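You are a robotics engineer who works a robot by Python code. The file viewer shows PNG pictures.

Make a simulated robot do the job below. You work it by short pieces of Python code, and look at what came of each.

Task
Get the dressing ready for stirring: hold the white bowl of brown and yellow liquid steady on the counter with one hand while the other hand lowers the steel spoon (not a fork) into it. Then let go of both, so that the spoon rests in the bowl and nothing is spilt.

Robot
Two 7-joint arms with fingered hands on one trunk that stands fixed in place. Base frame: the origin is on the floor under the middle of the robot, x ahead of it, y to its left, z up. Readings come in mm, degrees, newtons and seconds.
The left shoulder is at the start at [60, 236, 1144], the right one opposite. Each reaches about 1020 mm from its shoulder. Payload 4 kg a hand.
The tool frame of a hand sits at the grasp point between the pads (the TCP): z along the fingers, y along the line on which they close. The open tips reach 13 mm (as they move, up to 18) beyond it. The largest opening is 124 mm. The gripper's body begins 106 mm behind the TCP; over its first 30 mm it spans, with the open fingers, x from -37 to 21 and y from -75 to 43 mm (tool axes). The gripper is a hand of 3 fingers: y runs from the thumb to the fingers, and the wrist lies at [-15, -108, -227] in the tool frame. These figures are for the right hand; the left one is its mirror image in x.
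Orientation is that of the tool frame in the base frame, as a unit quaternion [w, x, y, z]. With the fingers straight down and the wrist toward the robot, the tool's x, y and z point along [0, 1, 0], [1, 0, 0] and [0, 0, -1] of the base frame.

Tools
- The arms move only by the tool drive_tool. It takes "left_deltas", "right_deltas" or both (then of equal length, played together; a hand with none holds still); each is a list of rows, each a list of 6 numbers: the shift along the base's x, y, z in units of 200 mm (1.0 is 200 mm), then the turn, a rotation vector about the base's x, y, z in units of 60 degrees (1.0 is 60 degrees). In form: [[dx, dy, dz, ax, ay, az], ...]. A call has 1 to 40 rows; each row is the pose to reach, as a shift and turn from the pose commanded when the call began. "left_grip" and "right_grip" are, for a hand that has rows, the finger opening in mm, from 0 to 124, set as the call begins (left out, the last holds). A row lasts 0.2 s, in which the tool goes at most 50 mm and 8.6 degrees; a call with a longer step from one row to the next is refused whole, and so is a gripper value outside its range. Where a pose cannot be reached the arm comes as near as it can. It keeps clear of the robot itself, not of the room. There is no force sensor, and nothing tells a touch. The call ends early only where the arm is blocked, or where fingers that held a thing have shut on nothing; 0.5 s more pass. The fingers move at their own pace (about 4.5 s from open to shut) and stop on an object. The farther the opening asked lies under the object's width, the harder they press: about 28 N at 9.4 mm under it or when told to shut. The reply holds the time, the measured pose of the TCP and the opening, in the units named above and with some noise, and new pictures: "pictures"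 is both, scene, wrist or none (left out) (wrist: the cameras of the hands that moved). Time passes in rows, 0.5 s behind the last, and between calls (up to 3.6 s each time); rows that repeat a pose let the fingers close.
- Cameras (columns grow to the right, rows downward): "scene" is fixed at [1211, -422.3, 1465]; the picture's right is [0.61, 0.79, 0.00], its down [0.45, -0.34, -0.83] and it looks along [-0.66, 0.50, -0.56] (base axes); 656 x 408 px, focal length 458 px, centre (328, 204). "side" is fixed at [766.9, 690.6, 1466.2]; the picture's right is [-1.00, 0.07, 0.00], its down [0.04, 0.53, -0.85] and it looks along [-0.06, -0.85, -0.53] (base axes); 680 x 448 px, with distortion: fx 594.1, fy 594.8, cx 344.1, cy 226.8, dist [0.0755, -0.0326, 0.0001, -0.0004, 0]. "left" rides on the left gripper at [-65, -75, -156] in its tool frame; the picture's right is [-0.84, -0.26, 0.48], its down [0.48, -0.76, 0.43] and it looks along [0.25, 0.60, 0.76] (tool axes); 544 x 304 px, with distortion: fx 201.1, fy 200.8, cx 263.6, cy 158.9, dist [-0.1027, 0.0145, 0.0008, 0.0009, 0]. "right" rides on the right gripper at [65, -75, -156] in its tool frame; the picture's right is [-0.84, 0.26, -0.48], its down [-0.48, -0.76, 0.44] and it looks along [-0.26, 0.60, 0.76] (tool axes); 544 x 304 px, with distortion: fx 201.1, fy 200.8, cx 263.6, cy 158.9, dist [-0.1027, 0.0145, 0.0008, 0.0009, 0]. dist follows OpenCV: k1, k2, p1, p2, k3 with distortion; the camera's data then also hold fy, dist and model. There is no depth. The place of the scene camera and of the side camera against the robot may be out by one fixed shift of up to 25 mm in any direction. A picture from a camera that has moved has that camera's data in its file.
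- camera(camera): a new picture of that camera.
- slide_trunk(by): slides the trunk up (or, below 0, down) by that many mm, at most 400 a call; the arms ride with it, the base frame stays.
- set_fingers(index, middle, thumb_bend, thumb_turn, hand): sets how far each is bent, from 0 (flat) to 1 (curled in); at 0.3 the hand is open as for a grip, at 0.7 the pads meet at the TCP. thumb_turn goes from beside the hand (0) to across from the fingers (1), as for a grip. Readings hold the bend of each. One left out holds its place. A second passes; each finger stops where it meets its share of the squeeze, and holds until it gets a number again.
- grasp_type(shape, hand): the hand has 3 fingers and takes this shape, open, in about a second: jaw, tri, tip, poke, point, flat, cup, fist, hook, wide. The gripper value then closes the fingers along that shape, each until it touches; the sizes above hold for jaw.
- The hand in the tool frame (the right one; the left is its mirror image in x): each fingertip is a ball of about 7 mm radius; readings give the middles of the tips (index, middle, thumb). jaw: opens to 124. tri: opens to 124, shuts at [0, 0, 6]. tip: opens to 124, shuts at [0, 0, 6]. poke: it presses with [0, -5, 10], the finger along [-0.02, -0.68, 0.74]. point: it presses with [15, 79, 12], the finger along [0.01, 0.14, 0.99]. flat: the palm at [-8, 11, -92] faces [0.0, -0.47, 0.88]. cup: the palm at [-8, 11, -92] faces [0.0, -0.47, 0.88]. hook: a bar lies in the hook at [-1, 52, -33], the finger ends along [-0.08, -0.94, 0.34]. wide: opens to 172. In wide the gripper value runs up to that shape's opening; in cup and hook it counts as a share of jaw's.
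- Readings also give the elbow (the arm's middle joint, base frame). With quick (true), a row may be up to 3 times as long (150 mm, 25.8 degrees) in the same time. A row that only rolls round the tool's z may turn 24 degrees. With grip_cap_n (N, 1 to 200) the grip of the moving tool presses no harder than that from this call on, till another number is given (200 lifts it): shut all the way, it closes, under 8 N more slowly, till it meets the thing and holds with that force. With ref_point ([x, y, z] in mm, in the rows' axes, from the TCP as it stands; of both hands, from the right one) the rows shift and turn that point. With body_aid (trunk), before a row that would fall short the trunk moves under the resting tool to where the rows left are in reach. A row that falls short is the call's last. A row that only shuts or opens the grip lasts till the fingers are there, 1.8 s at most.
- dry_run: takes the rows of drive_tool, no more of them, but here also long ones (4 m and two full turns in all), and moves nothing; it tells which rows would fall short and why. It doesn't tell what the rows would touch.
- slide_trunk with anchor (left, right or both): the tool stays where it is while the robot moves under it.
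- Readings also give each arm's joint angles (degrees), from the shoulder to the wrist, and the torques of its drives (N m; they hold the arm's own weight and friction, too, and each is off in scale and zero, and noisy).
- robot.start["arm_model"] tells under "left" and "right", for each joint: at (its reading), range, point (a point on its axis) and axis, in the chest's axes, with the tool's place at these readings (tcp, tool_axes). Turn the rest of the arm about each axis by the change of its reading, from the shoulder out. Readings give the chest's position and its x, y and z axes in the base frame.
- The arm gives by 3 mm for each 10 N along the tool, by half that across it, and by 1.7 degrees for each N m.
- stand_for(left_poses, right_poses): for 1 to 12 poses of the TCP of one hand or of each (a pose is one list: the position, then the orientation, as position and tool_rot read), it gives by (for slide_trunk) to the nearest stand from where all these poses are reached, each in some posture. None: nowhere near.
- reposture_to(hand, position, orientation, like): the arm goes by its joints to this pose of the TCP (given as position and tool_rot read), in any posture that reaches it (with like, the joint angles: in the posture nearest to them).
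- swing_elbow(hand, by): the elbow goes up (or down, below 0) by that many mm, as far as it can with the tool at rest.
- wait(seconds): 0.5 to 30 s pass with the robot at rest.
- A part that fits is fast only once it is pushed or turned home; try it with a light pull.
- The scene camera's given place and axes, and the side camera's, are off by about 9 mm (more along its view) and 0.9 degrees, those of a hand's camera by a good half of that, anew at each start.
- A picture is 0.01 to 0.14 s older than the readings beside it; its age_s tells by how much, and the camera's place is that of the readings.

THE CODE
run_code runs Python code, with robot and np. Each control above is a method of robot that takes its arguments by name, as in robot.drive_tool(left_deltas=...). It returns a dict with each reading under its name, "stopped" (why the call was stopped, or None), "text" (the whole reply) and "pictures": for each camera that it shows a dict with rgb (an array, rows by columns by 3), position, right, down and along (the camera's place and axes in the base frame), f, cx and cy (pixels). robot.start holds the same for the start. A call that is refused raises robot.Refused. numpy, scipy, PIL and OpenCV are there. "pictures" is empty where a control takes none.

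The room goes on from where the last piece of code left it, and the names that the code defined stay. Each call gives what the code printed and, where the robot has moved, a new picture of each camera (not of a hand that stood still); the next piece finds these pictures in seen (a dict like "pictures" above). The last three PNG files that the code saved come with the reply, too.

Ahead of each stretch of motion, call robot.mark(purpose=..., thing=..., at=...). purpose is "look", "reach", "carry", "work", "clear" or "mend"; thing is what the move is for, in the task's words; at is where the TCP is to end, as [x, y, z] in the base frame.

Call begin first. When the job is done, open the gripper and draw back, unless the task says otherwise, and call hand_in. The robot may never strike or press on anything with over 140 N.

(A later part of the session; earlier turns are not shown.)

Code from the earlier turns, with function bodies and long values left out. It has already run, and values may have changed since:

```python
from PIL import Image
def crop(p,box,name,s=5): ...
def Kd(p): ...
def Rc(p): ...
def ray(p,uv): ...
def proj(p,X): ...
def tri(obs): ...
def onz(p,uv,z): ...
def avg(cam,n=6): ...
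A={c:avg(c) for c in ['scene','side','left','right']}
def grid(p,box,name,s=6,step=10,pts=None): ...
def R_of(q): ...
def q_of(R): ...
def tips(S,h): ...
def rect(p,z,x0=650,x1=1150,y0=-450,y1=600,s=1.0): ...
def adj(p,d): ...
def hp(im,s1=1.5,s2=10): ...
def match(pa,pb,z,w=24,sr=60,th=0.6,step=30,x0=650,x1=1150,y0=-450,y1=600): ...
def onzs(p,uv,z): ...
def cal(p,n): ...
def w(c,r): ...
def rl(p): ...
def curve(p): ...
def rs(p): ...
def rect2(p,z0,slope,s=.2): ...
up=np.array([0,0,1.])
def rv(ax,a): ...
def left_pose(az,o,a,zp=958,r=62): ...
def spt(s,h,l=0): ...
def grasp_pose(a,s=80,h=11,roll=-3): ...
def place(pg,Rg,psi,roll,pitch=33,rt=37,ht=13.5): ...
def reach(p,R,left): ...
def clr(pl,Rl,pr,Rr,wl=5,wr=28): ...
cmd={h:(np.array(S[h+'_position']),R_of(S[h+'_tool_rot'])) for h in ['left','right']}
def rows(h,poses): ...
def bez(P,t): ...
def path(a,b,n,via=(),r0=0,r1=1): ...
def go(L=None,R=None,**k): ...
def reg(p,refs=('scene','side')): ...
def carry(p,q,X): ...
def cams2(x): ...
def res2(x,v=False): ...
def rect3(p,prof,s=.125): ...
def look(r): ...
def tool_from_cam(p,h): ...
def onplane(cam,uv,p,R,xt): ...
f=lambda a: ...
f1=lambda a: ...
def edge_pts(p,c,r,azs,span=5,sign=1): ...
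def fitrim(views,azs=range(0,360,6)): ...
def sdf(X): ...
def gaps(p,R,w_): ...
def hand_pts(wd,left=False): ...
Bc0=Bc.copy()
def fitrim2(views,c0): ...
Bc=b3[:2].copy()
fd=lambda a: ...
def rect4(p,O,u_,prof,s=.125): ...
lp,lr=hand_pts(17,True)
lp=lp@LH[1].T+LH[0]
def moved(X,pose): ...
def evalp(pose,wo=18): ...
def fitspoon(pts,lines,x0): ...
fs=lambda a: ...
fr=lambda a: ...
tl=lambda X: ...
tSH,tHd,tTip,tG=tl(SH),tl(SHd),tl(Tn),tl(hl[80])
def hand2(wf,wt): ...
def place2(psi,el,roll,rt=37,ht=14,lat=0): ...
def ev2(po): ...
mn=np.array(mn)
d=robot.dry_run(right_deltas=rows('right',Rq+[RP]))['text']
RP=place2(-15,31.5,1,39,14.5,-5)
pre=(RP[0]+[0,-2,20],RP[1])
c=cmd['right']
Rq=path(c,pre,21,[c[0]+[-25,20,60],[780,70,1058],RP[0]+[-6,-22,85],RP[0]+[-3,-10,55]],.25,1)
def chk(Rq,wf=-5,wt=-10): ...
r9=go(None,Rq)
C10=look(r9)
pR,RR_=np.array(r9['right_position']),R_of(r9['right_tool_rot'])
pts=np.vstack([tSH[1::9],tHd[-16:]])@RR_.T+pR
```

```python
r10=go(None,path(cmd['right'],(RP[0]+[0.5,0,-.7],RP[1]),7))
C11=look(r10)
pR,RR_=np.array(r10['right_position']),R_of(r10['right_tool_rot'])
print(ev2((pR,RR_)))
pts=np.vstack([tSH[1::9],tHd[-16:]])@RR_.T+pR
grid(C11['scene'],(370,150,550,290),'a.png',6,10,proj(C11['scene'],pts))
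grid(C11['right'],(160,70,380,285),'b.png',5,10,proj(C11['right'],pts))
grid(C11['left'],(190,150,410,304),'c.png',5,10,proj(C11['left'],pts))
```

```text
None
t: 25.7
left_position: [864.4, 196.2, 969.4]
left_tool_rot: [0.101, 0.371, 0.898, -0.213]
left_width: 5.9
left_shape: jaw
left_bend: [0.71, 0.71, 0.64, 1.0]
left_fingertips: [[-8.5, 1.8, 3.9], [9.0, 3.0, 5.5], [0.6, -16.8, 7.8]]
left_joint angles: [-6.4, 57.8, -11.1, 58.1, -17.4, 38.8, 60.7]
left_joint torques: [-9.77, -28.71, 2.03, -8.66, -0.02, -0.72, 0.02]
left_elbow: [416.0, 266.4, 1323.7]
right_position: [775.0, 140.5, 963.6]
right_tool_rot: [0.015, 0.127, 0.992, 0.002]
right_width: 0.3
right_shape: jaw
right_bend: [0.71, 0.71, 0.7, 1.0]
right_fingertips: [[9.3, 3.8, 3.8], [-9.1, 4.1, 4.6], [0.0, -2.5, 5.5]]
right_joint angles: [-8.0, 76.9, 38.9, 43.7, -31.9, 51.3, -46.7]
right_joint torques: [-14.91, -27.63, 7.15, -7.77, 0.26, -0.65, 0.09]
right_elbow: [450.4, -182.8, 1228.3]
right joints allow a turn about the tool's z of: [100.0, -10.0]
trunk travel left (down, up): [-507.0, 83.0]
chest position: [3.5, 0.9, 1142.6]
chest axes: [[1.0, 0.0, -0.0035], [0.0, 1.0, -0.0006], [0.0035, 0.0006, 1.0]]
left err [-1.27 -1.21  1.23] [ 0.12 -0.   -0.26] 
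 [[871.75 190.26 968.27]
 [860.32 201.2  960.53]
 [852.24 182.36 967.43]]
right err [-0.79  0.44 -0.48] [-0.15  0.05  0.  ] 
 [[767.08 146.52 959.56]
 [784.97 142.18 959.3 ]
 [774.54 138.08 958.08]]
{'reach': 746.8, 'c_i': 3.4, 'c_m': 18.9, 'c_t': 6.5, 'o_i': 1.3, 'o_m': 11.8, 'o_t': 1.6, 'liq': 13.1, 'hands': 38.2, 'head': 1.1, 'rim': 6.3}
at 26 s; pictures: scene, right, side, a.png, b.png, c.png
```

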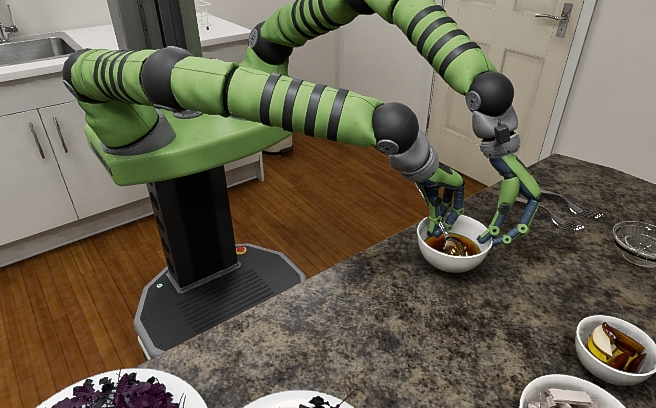

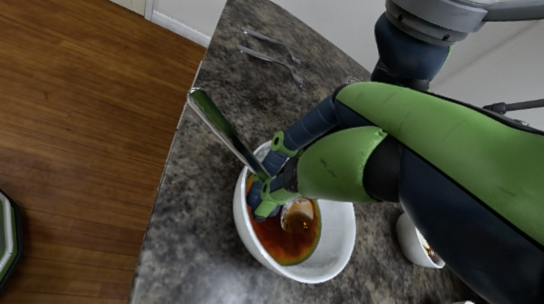

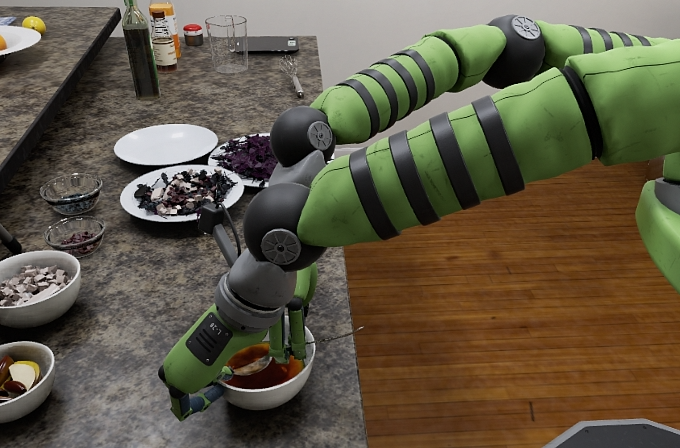

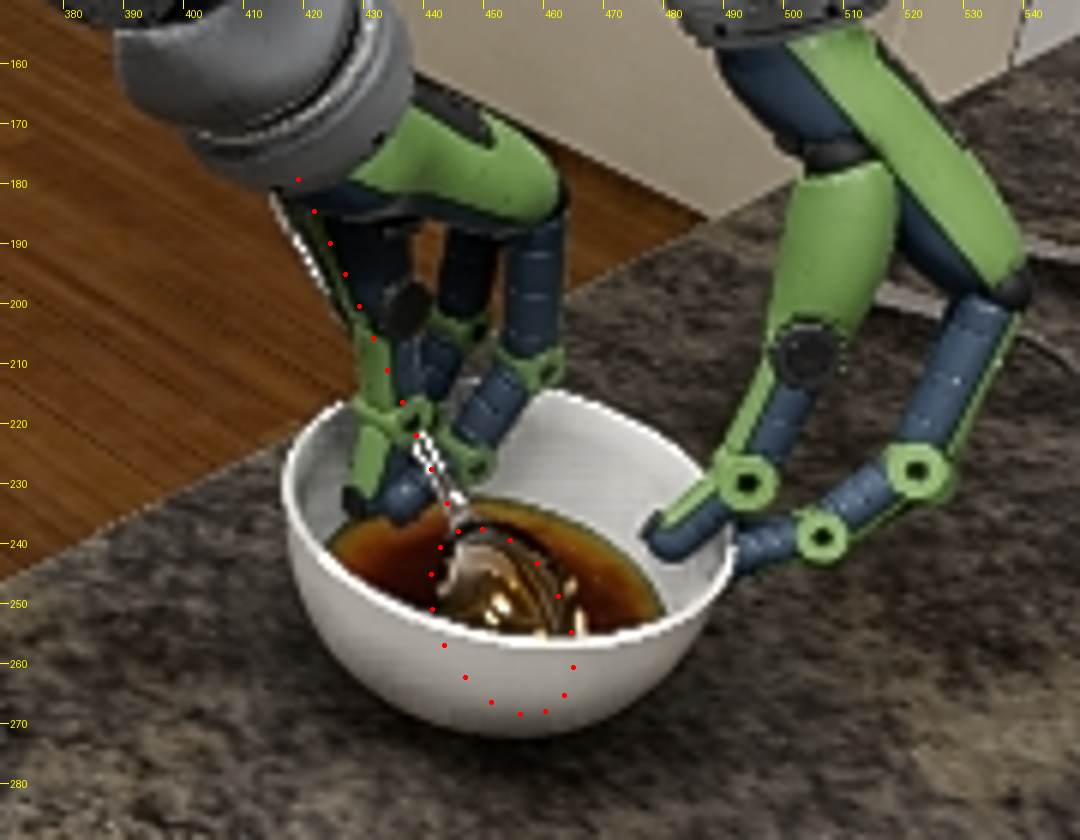

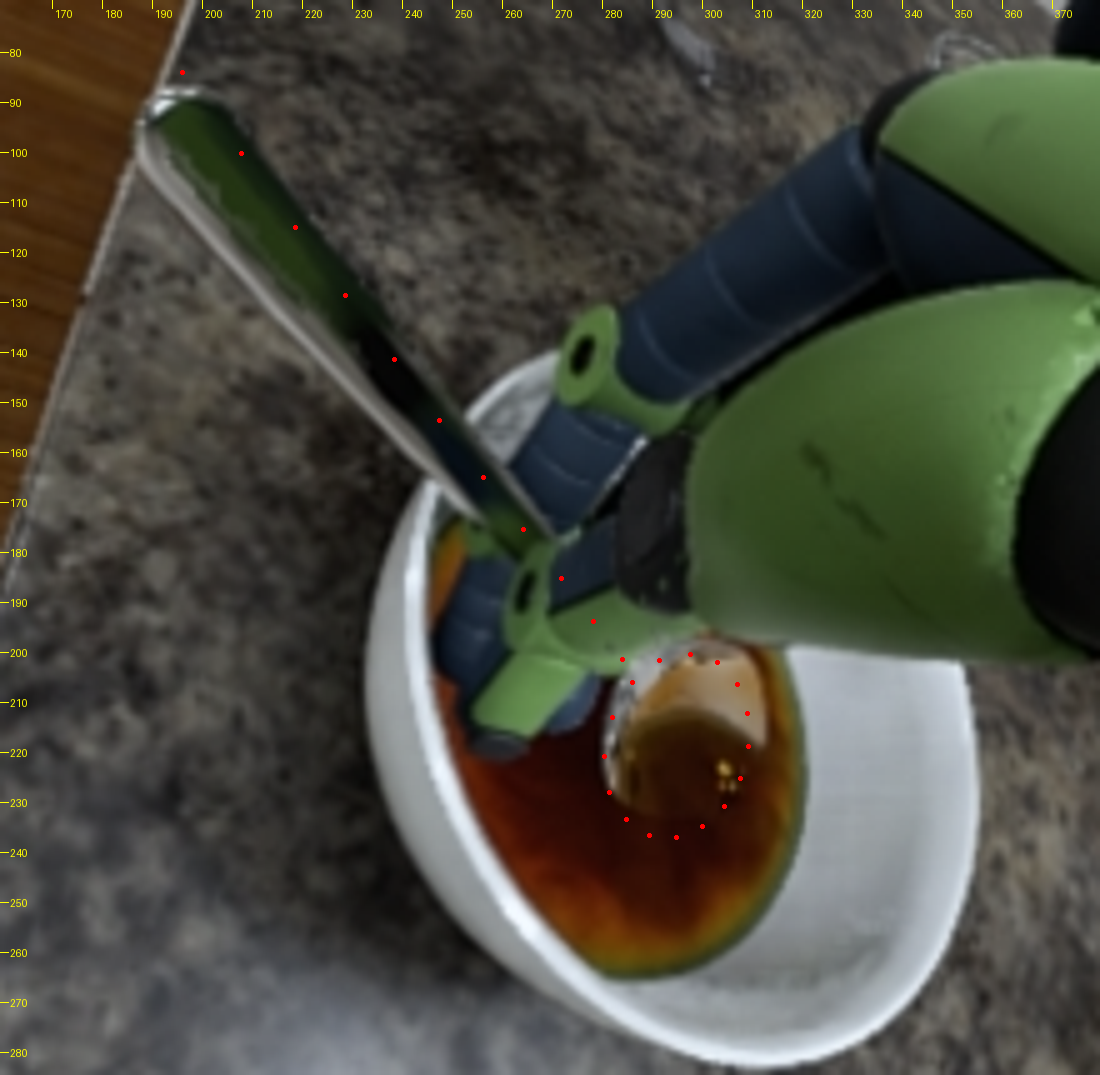

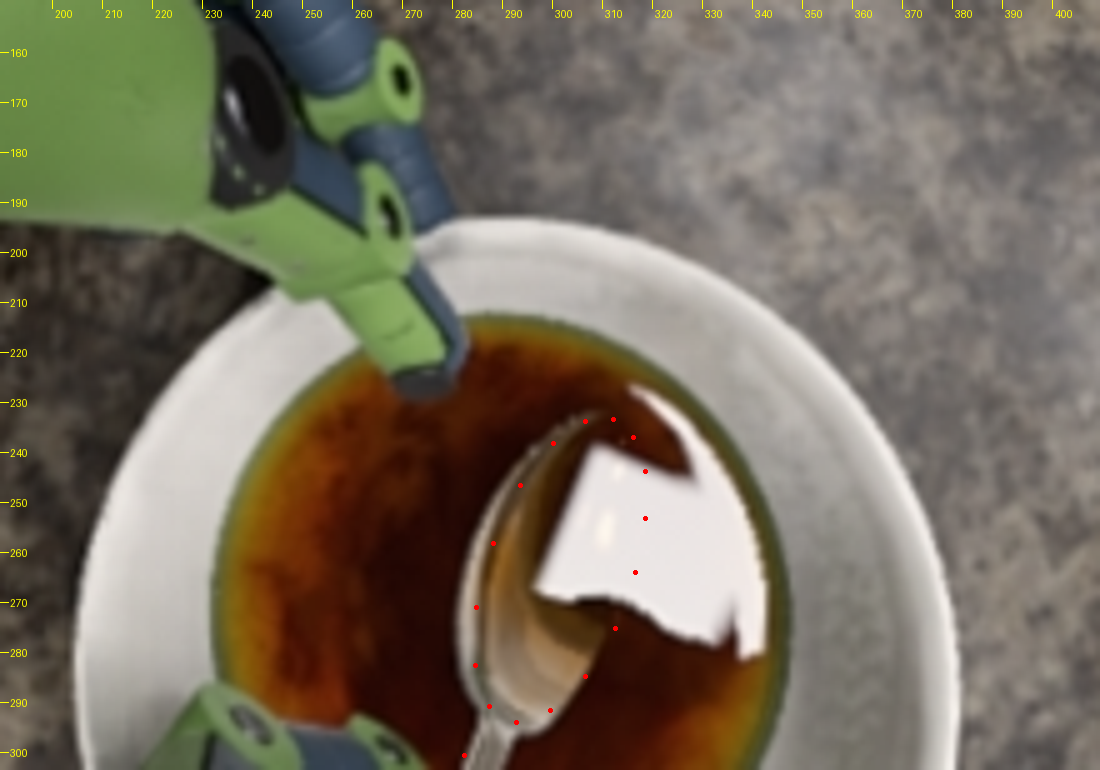

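```python
c=cmd['right'];tgt=(c[0]+c[1]@[-3.5,10,0],c[1])
a,ra=hand2(26,26);a=a@tgt[1].T+tgt[0];d=sdf(a[:54])-ra[:54];print(d[:18].min(),d[18:36].min(),d[36:].min(),chk([tgt],26,26))
assert d.min()>1
robot.mark(purpose='clear',thing='the steel spoon',at=tgt[0].tolist())
r11=go(None,path(c,tgt,6),right_grip=26)
C12=look(r11)
grid(C12['scene'],(370,150,550,290),'a.png',6,10)
grid(C12['right'],(160,70,380,295),'b.png',5,10)
grid(C12['left'],(190,150,410,304),'c.png',5,10)
```

```text
3.4720076142062375 11.610342459854515 5.72234037567704 [[781.7  148.85 964.29 755.67   3.47  -0.95  20.42  29.76]]
None
t: 28.5
left_position: [864.3, 196.2, 969.7]
left_tool_rot: [0.101, 0.371, 0.898, -0.212]
left_width: 6.0
left_shape: jaw
left_bend: [0.71, 0.71, 0.64, 1.0]
left_fingertips: [[-6.9, 1.5, 4.4], [8.7, 2.1, 3.8], [-1.0, -16.9, 7.9]]
left_joint angles: [-6.4, 57.8, -11.1, 58.2, -17.4, 38.8, 60.7]
left_joint torques: [-8.96, -28.86, 1.51, -8.34, -0.14, -0.82, -0.02]
left_elbow: [416.0, 266.4, 1323.7]
right_position: [780.6, 148.3, 962.7]
right_tool_rot: [0.015, 0.127, 0.992, 0.003]
right_width: 27.2
right_shape: jaw
right_bend: [0.62, 0.62, 0.61, 1.0]
right_fingertips: [[8.2, 20.2, 5.1], [-9.4, 20.3, 5.1], [0.6, -22.1, 8.2]]
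right_joint angles: [-9.8, 79.0, 39.0, 38.8, -31.6, 53.3, -47.8]
right_joint torques: [-15.08, -27.74, 6.73, -7.09, 0.15, -0.55, 0.16]
right_elbow: [447.2, -163.7, 1220.6]
right joints allow a turn about the tool's z of: [100.0, -10.0]
trunk travel left (down, up): [-507.0, 83.0]
chest position: [3.4, 0.8, 1142.6]
chest axes: [[1.0, -0.0001, -0.0034], [0.0001, 1.0, -0.0006], [0.0034, 0.0006, 1.0]]
left err [-1.37 -1.21  1.53] [ 0.22 -0.04 -0.24] 
 [[870.33 190.84 967.67]
 [859.76 201.23 962.73]
 [853.2  181.25 968.18]]
right err [-1.1  -0.55 -1.59] [-0.03  0.03  0.  ] 
 [[777.91 169.93 957.56]
 [794.96 165.59 958.07]
 [774.71 127.08 954.27]]
at 29 s; pictures: scene, right, side, a.png, b.png, c.png
```

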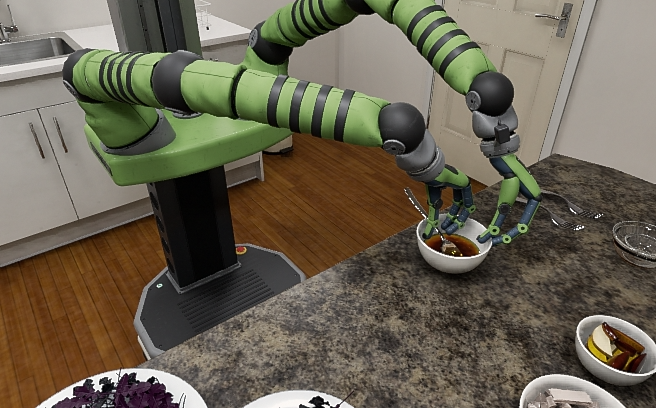

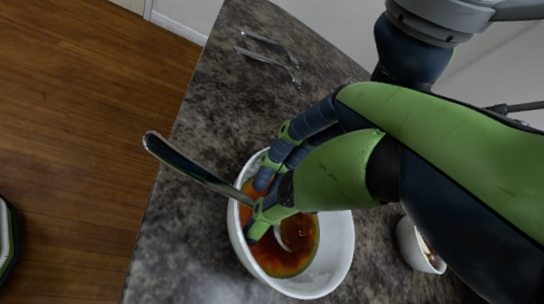

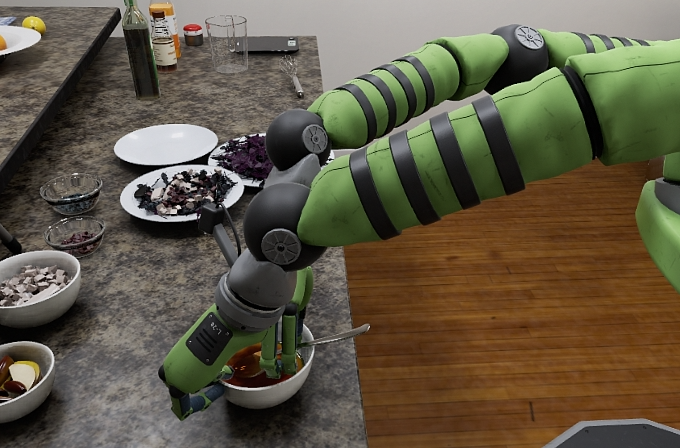

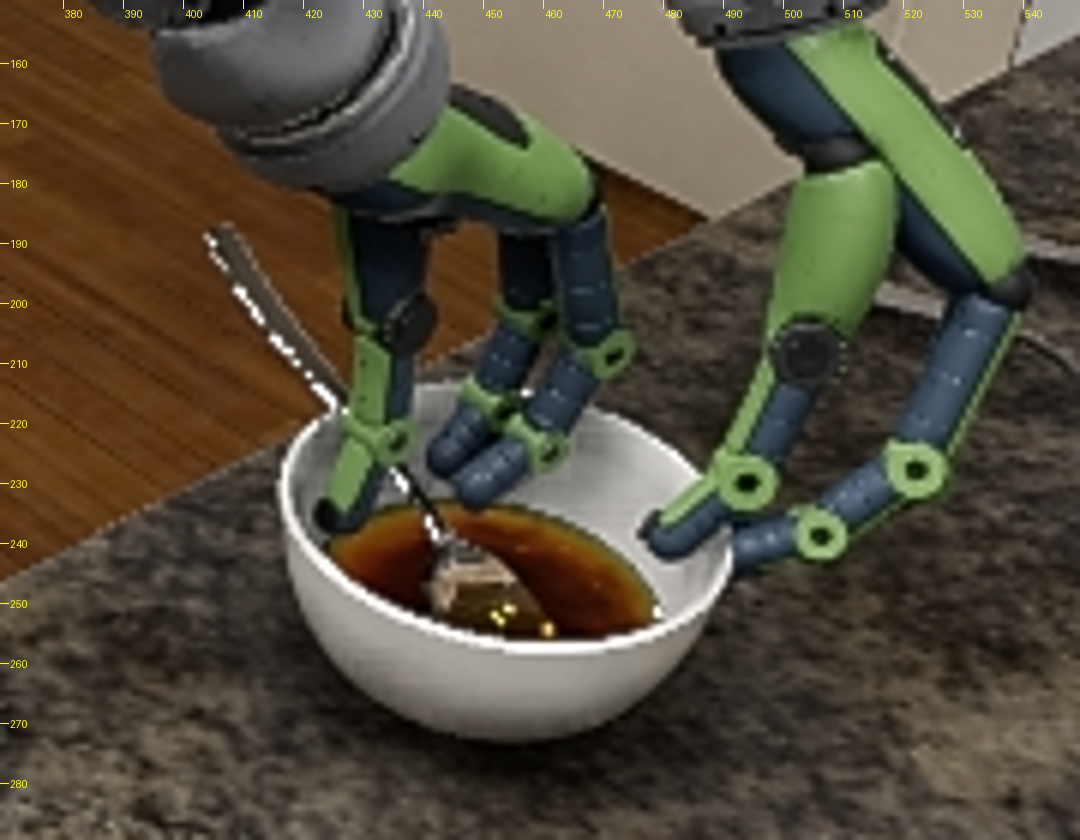

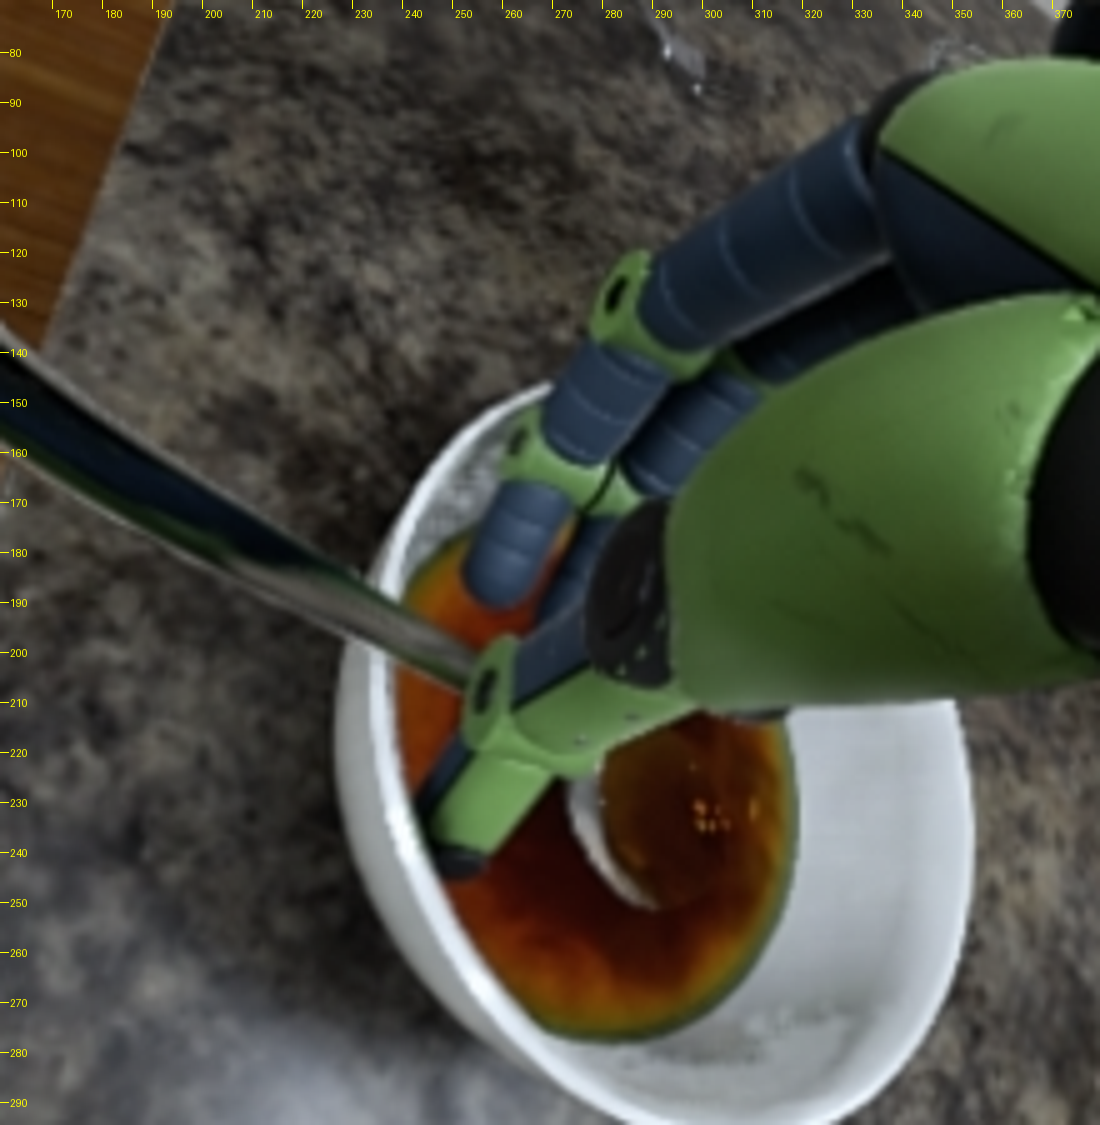

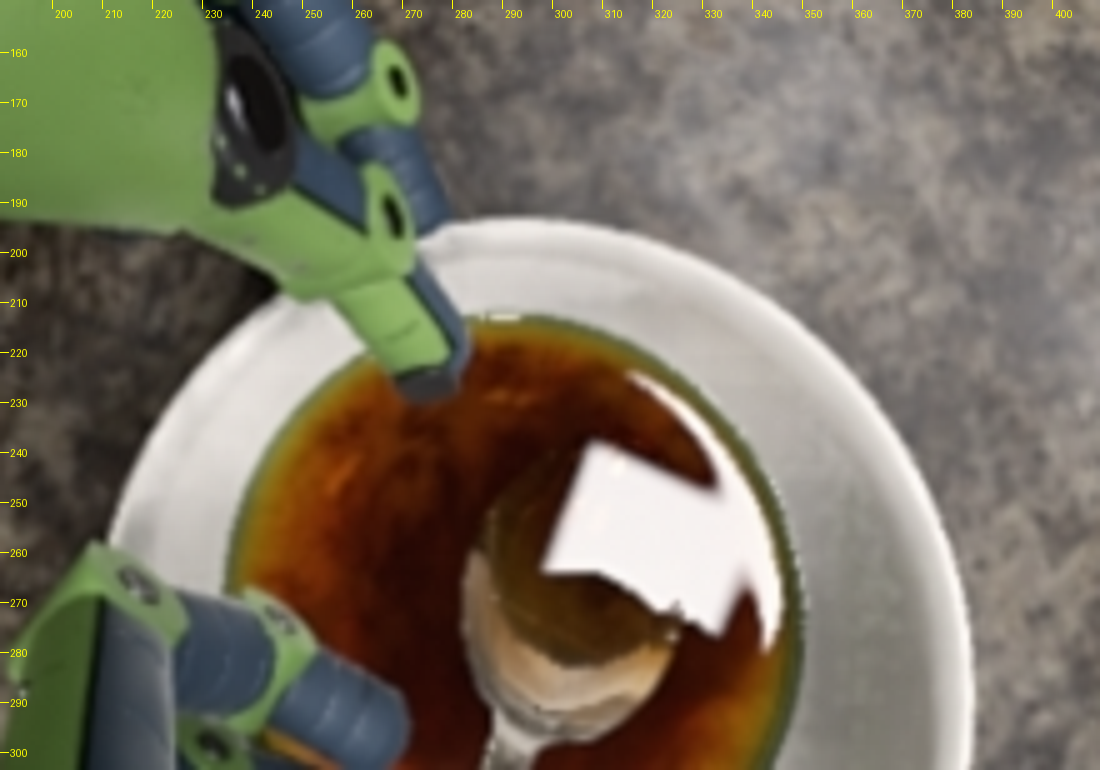

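```python
c=cmd['right'];end=(np.array([715,-90,1085.]),rv(up,-20)@rv([0,1,0],-8)@c[1])
Rq=path(c,end,14,[c[0]+[1,-3,45],c[0]+[0,-8,85],[765,40,1075]],.35,1)
print(chk(Rq,27,27)[:,[0,1,2,3,4,7]].round())
hnd=np.array([np.array([687,160,1010])*(1-t)+np.array([800,143,945])*t for t in np.linspace(0,1,30)])
a,ra=hand2(27,27);print([round((np.linalg.norm((a@R.T+p)[:,None]-hnd,axis=2)-ra[:,None]).min()) for p,R in [c]+Rq])
robot.mark(purpose='clear',thing='the steel spoon',at=end[0].tolist())
r12=go(None,Rq)
C13=look(r12)
grid(C13['scene'],(370,150,550,290),'a.png',6,10)
grid(C13['side'],(150,290,390,430),'b.png',5,10)
```

```text
[[ 782.  149.  967.  756.    5.   28.]
 [ 782.  148.  974.  756.    7.   24.]
 [ 782.  147.  985.  757.    9.   19.]
 [ 782.  143.  999.  756.   15.   15.]
 [ 780.  136. 1013.  755.   26.   16.]
 [ 778.  123. 1028.  748.   40.   25.]
 [ 774.  103. 1043.  733.   57.   42.]
 [ 767.   75. 1055.  713.   69.   64.]
 [ 758.   41. 1066.  689.   88.   90.]
 [ 747.    4. 1073.  662.  114.  123.]
 [ 736.  -31. 1079.  637.  140.  157.]
 [ 725.  -62. 1082.  615.  165.  187.]
 [ 718.  -82. 1084.  601.  183.  208.]
 [ 715.  -90. 1085.  596.  190.  216.]]
[8, 10, 13, 20, 28, 37, 49, 64, 85, 113, 142, 172, 199, 218, 225]
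None
t: 32.5
left_position: [864.3, 195.6, 969.8]
left_tool_rot: [0.101, 0.371, 0.898, -0.212]
left_width: 6.2
left_shape: jaw
left_bend: [0.71, 0.71, 0.64, 1.0]
left_fingertips: [[-6.9, 1.5, 4.4], [8.7, 2.1, 3.8], [-0.3, -17.0, 8.6]]
left_joint angles: [-6.4, 57.9, -11.0, 58.0, -17.3, 38.8, 60.6]
left_joint torques: [-9.74, -28.45, 1.86, -7.94, 0.0, -0.71, 0.03]
left_elbow: [416.0, 266.4, 1323.7]
right_position: [716.4, -89.8, 1083.4]
right_tool_rot: [0.083, 0.294, 0.952, -0.005]
right_width: 26.4
right_shape: jaw
right_bend: [0.62, 0.62, 0.61, 1.0]
right_fingertips: [[8.2, 20.2, 5.1], [-9.4, 20.3, 5.1], [0.6, -22.1, 8.2]]
right_joint angles: [12.2, 37.6, 34.2, 91.2, -33.2, 29.9, -28.0]
right_joint torques: [-12.4, -20.27, 7.36, -10.26, -0.04, -0.6, 0.12]
right_elbow: [326.0, -370.5, 1409.8]
right joints allow a turn about the tool's z of: [210.0, -110.0]
trunk travel left (down, up): [-507.0, 83.0]
chest position: [3.8, -0.1, 1143.6]
chest axes: [[1.0, -0.0001, -0.003], [0.0001, 1.0, 0.0], [0.003, 0.0, 1.0]]
left err [-1.37 -1.81  1.63] [ 0.22 -0.04 -0.24] 
 [[870.33 190.24 967.77]
 [859.76 200.63 962.83]
 [852.65 180.7  967.45]]
right err [ 1.4  0.2 -1.6] [-0.2   0.33  0.23] 
 [[ 721.85  -68.81 1077.84]
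 [ 736.22  -78.56 1080.68]
 [ 704.79 -108.22 1074.35]]
at 32 s; pictures: scene, right, side, a.png, b.png
```

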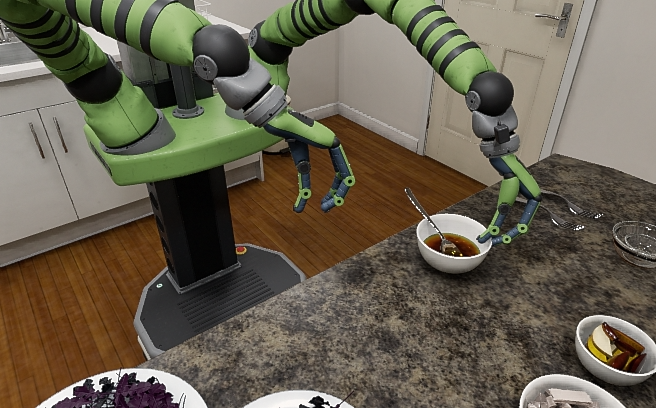

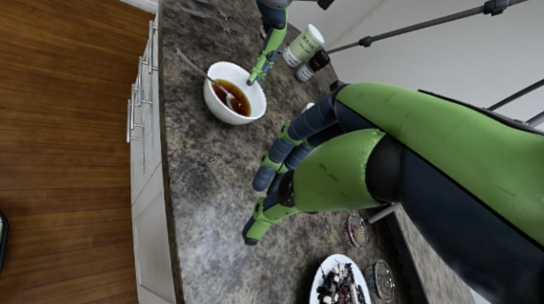

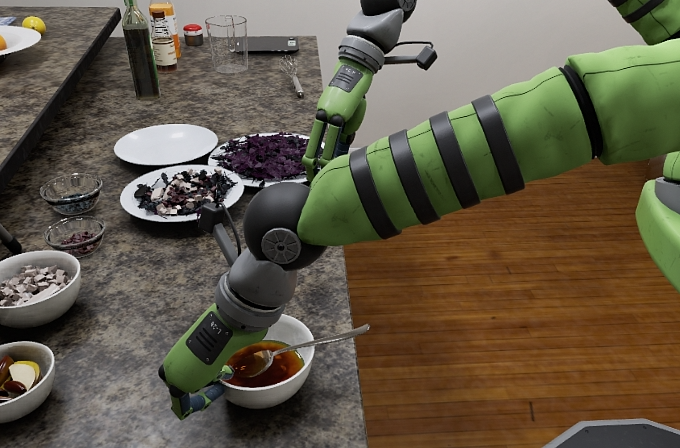

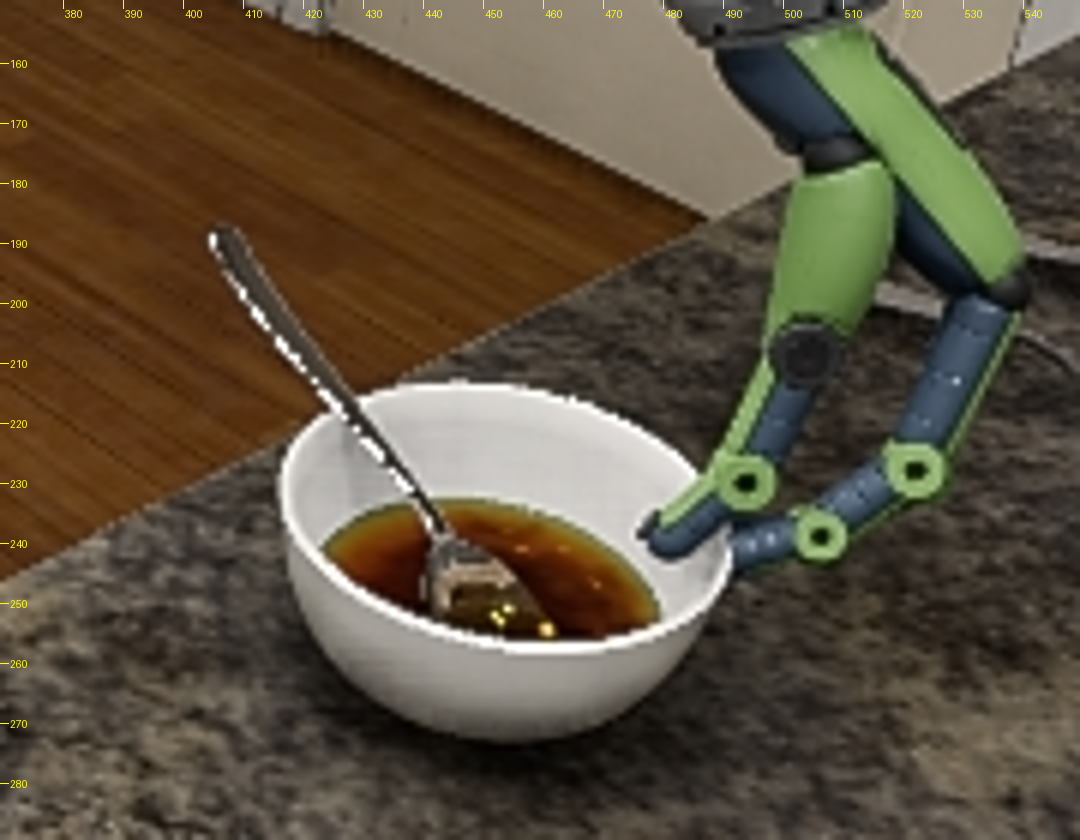

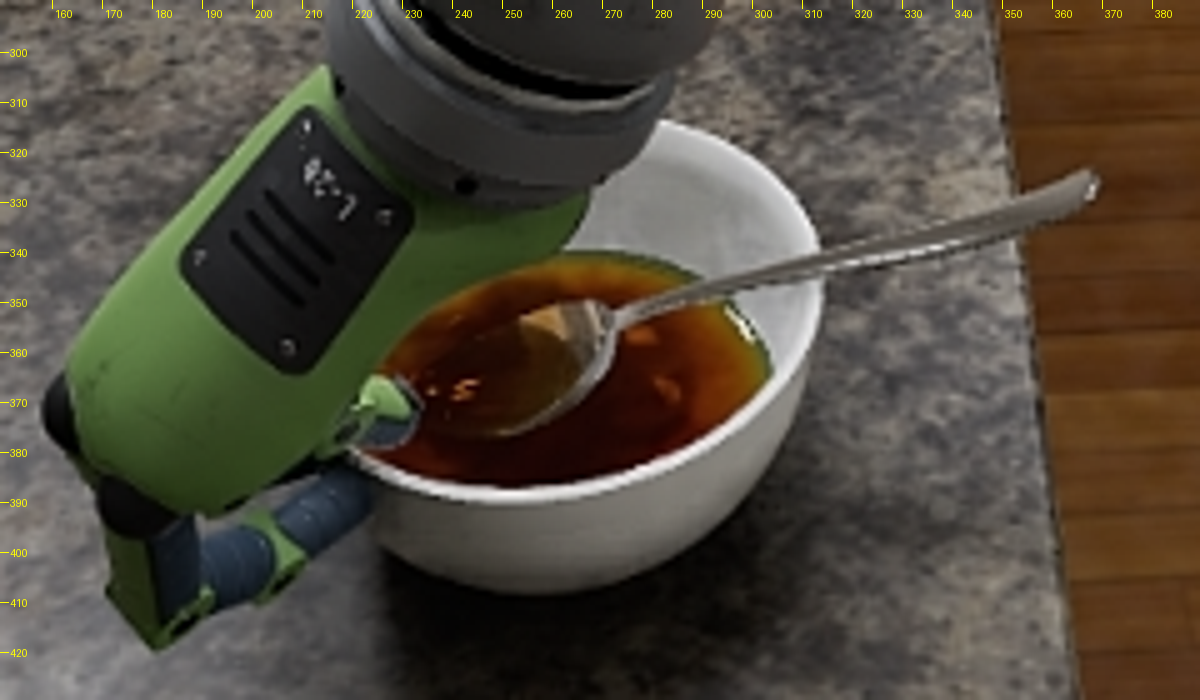

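```python
c=cmd['left'];end=(np.array([740,320,1115.]),rv(up,-15)@c[1])
robot.mark(purpose='clear',thing='the white bowl',at=end[0].tolist())
r13=go([c],None,left_grip=34)
assert r13['left_width']>28
r14=go(path(c,end,12,[c[0]+[2,3,60],c[0]+[-15,30,120]],.3,1),None,left_grip=70)
C14=look(r14)
b14=fitrim2([C14['scene'],C14['side']],Bc);print(b14[:2]-Bc0)
grid(C14['scene'],(370,150,550,290),'a.png',6,10)
grid(C14['side'],(150,290,390,440),'b.png',5,10)
dif=[np.clip(np.abs(C14[n]['rgb'].astype(int)-A[n]['rgb'])*3,0,255).astype(np.uint8)[-408:] for n in ['scene','side']]
Image.fromarray(np.hstack(dif)).save('c.png')
```

```text
None
t: 34.1
left_position: [864.2, 195.6, 970.0]
left_tool_rot: [0.101, 0.371, 0.898, -0.213]
left_width: 33.1
left_shape: jaw
left_bend: [0.59, 0.59, 0.59, 1.0]
left_fingertips: [[-7.9, 22.7, 4.7], [9.6, 24.1, 5.2], [0.3, -25.1, 7.9]]
left_joint angles: [-6.3, 57.9, -11.0, 57.9, -17.3, 38.9, 60.6]
left_joint torques: [-9.5, -27.95, 1.73, -8.07, -0.11, -0.65, 0.01]
left_elbow: [416.0, 266.4, 1323.7]
right_position: [716.5, -89.9, 1083.4]
right_tool_rot: [0.083, 0.293, 0.952, -0.005]
right_width: 26.4
right_shape: jaw
right_bend: [0.62, 0.62, 0.61, 1.0]
right_fingertips: [[8.2, 20.2, 5.1], [-9.4, 20.3, 5.1], [0.6, -22.1, 8.2]]
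right_joint angles: [12.2, 37.6, 34.2, 91.1, -33.2, 29.9, -28.0]
right_joint torques: [-12.52, -20.65, 7.74, -10.24, 0.05, -0.69, 0.12]
right_elbow: [326.0, -370.5, 1409.8]
left joints allow a turn about the tool's z of: [100.0, -30.0]
trunk travel left (down, up): [-507.0, 83.0]
chest position: [3.7, -0.2, 1143.6]
chest axes: [[1.0, 0.0, -0.003], [0.0, 1.0, 0.0001], [0.003, -0.0001, 1.0]]
left err [-1.47 -1.81  1.83] [ 0.12 -0.   -0.26] 
 [[885.98 202.91 961.52]
 [874.66 214.48 954.7 ]
 [846.36 176.26 970.6 ]]
right err [ 1.5  0.1 -1.6] [-0.21  0.33  0.34] 
 [[ 721.91  -68.9  1077.84]
 [ 736.3   -78.63 1080.68]
 [ 704.93 -108.34 1074.35]]
None
t: 37.0
left_position: [737.3, 318.7, 1116.0]
left_tool_rot: [0.071, 0.485, 0.843, -0.223]
left_width: 70.0
left_shape: jaw
left_bend: [0.48, 0.48, 0.47, 1.0]
left_fingertips: [[-7.2, 42.8, 4.7], [8.9, 42.1, 5.4], [0.2, -42.7, 6.3]]
left_joint angles: [5.8, 30.7, -1.5, 77.6, -12.3, 44.6, 31.8]
left_joint torques: [-7.16, -22.82, 3.84, -7.81, 0.13, -0.58, -0.07]
left_elbow: [295.0, 370.7, 1441.0]
right_position: [716.6, -89.4, 1083.4]
right_tool_rot: [0.083, 0.293, 0.952, -0.006]
right_width: 26.4
right_shape: jaw
right_bend: [0.62, 0.62, 0.61, 1.0]
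right_fingertips: [[8.2, 20.2, 5.1], [-9.4, 20.3, 5.1], [0.6, -22.1, 8.2]]
right_joint angles: [12.2, 37.7, 34.2, 91.0, -33.2, 30.0, -28.0]
right_joint torques: [-12.63, -21.04, 7.89, -9.97, -0.06, -0.74, 0.12]
right_elbow: [328.1, -369.8, 1408.0]
left joints allow a turn about the tool's z of: [110.0, -80.0]
trunk travel left (down, up): [-507.0, 83.0]
chest position: [3.3, 0.3, 1143.6]
chest axes: [[1.0, 0.0, -0.0026], [0.0, 1.0, -0.0003], [0.0026, 0.0003, 1.0]]
left err [-2.7 -1.3  1. ] [ 0.35  0.03 -0.21] 
 [[ 776.92  329.38 1101.1 ]
 [ 767.89  341.41 1095.28]
 [ 700.34  297.68 1123.43]]
right err [ 1.6  0.6 -1.6] [-0.32  0.36  0.33] 
 [[ 722.01  -68.41 1077.8 ]
 [ 736.4   -78.14 1080.65]
 [ 705.02 -107.86 1074.39]]
[49, 28] [817.77 147.83 972.08] tilt [ 0.52 -0.65] 0.17183061059110116
[-3.71 -6.89]
at 37 s; pictures: scene, left, side, a.png, b.png, c.png
```

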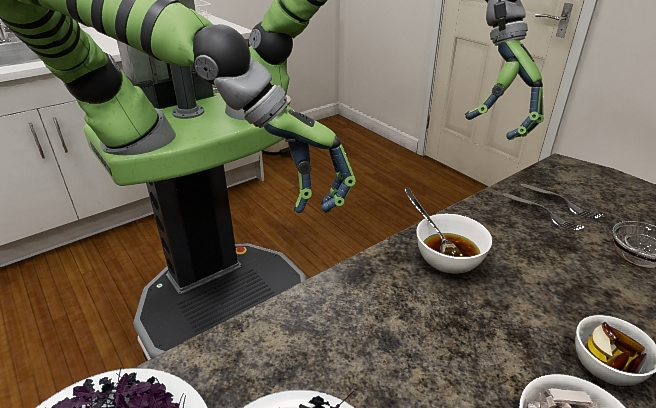

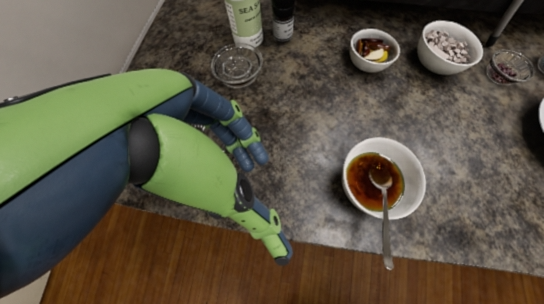

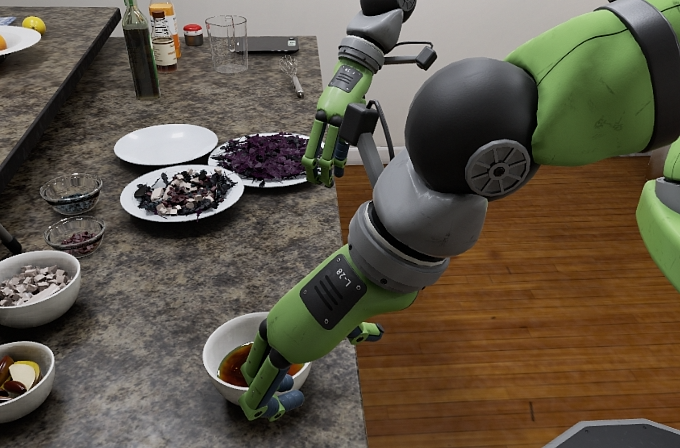

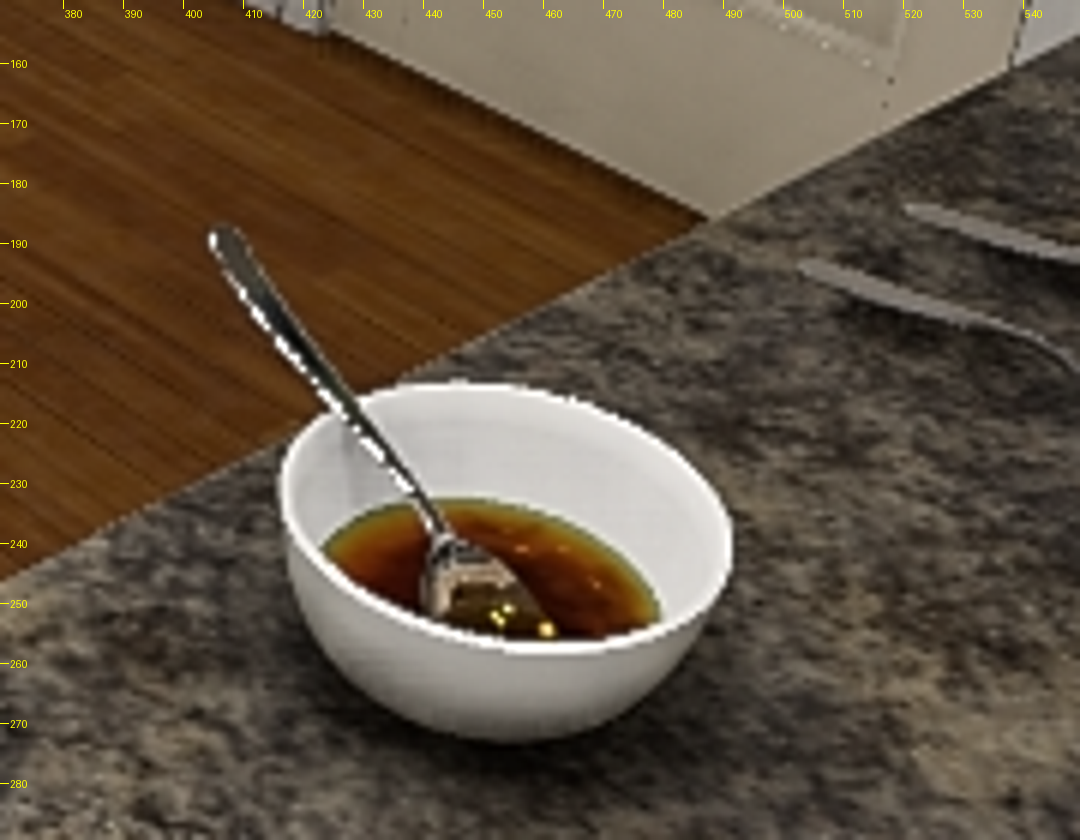

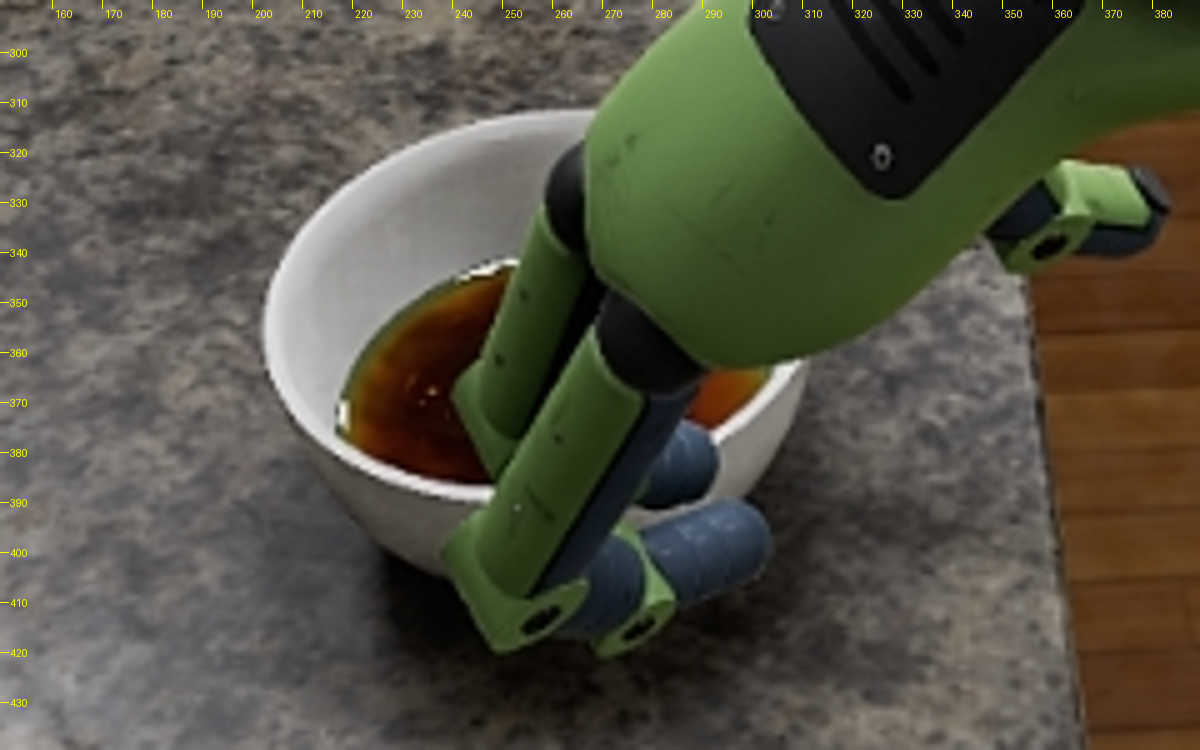

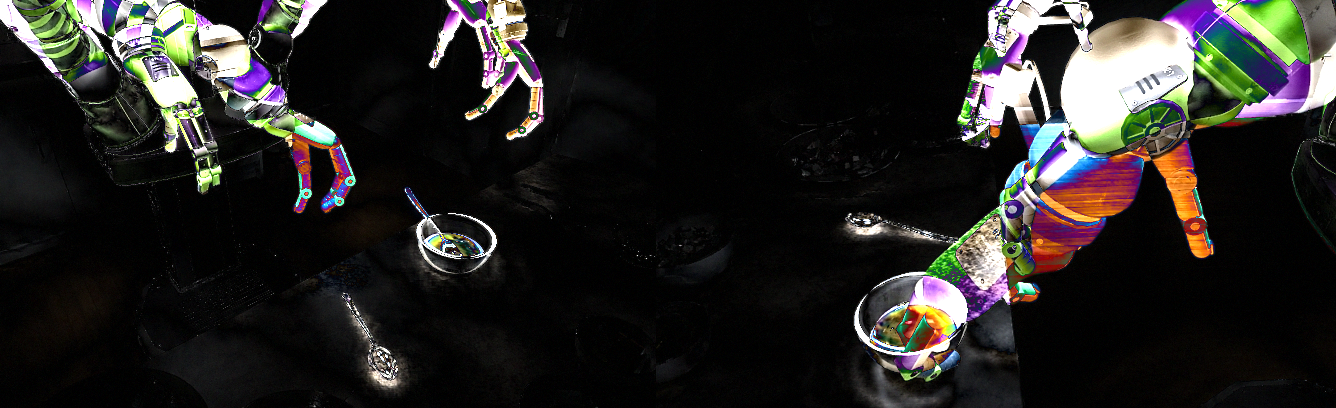

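Request:
hand_in()

```text
Handed in.
```

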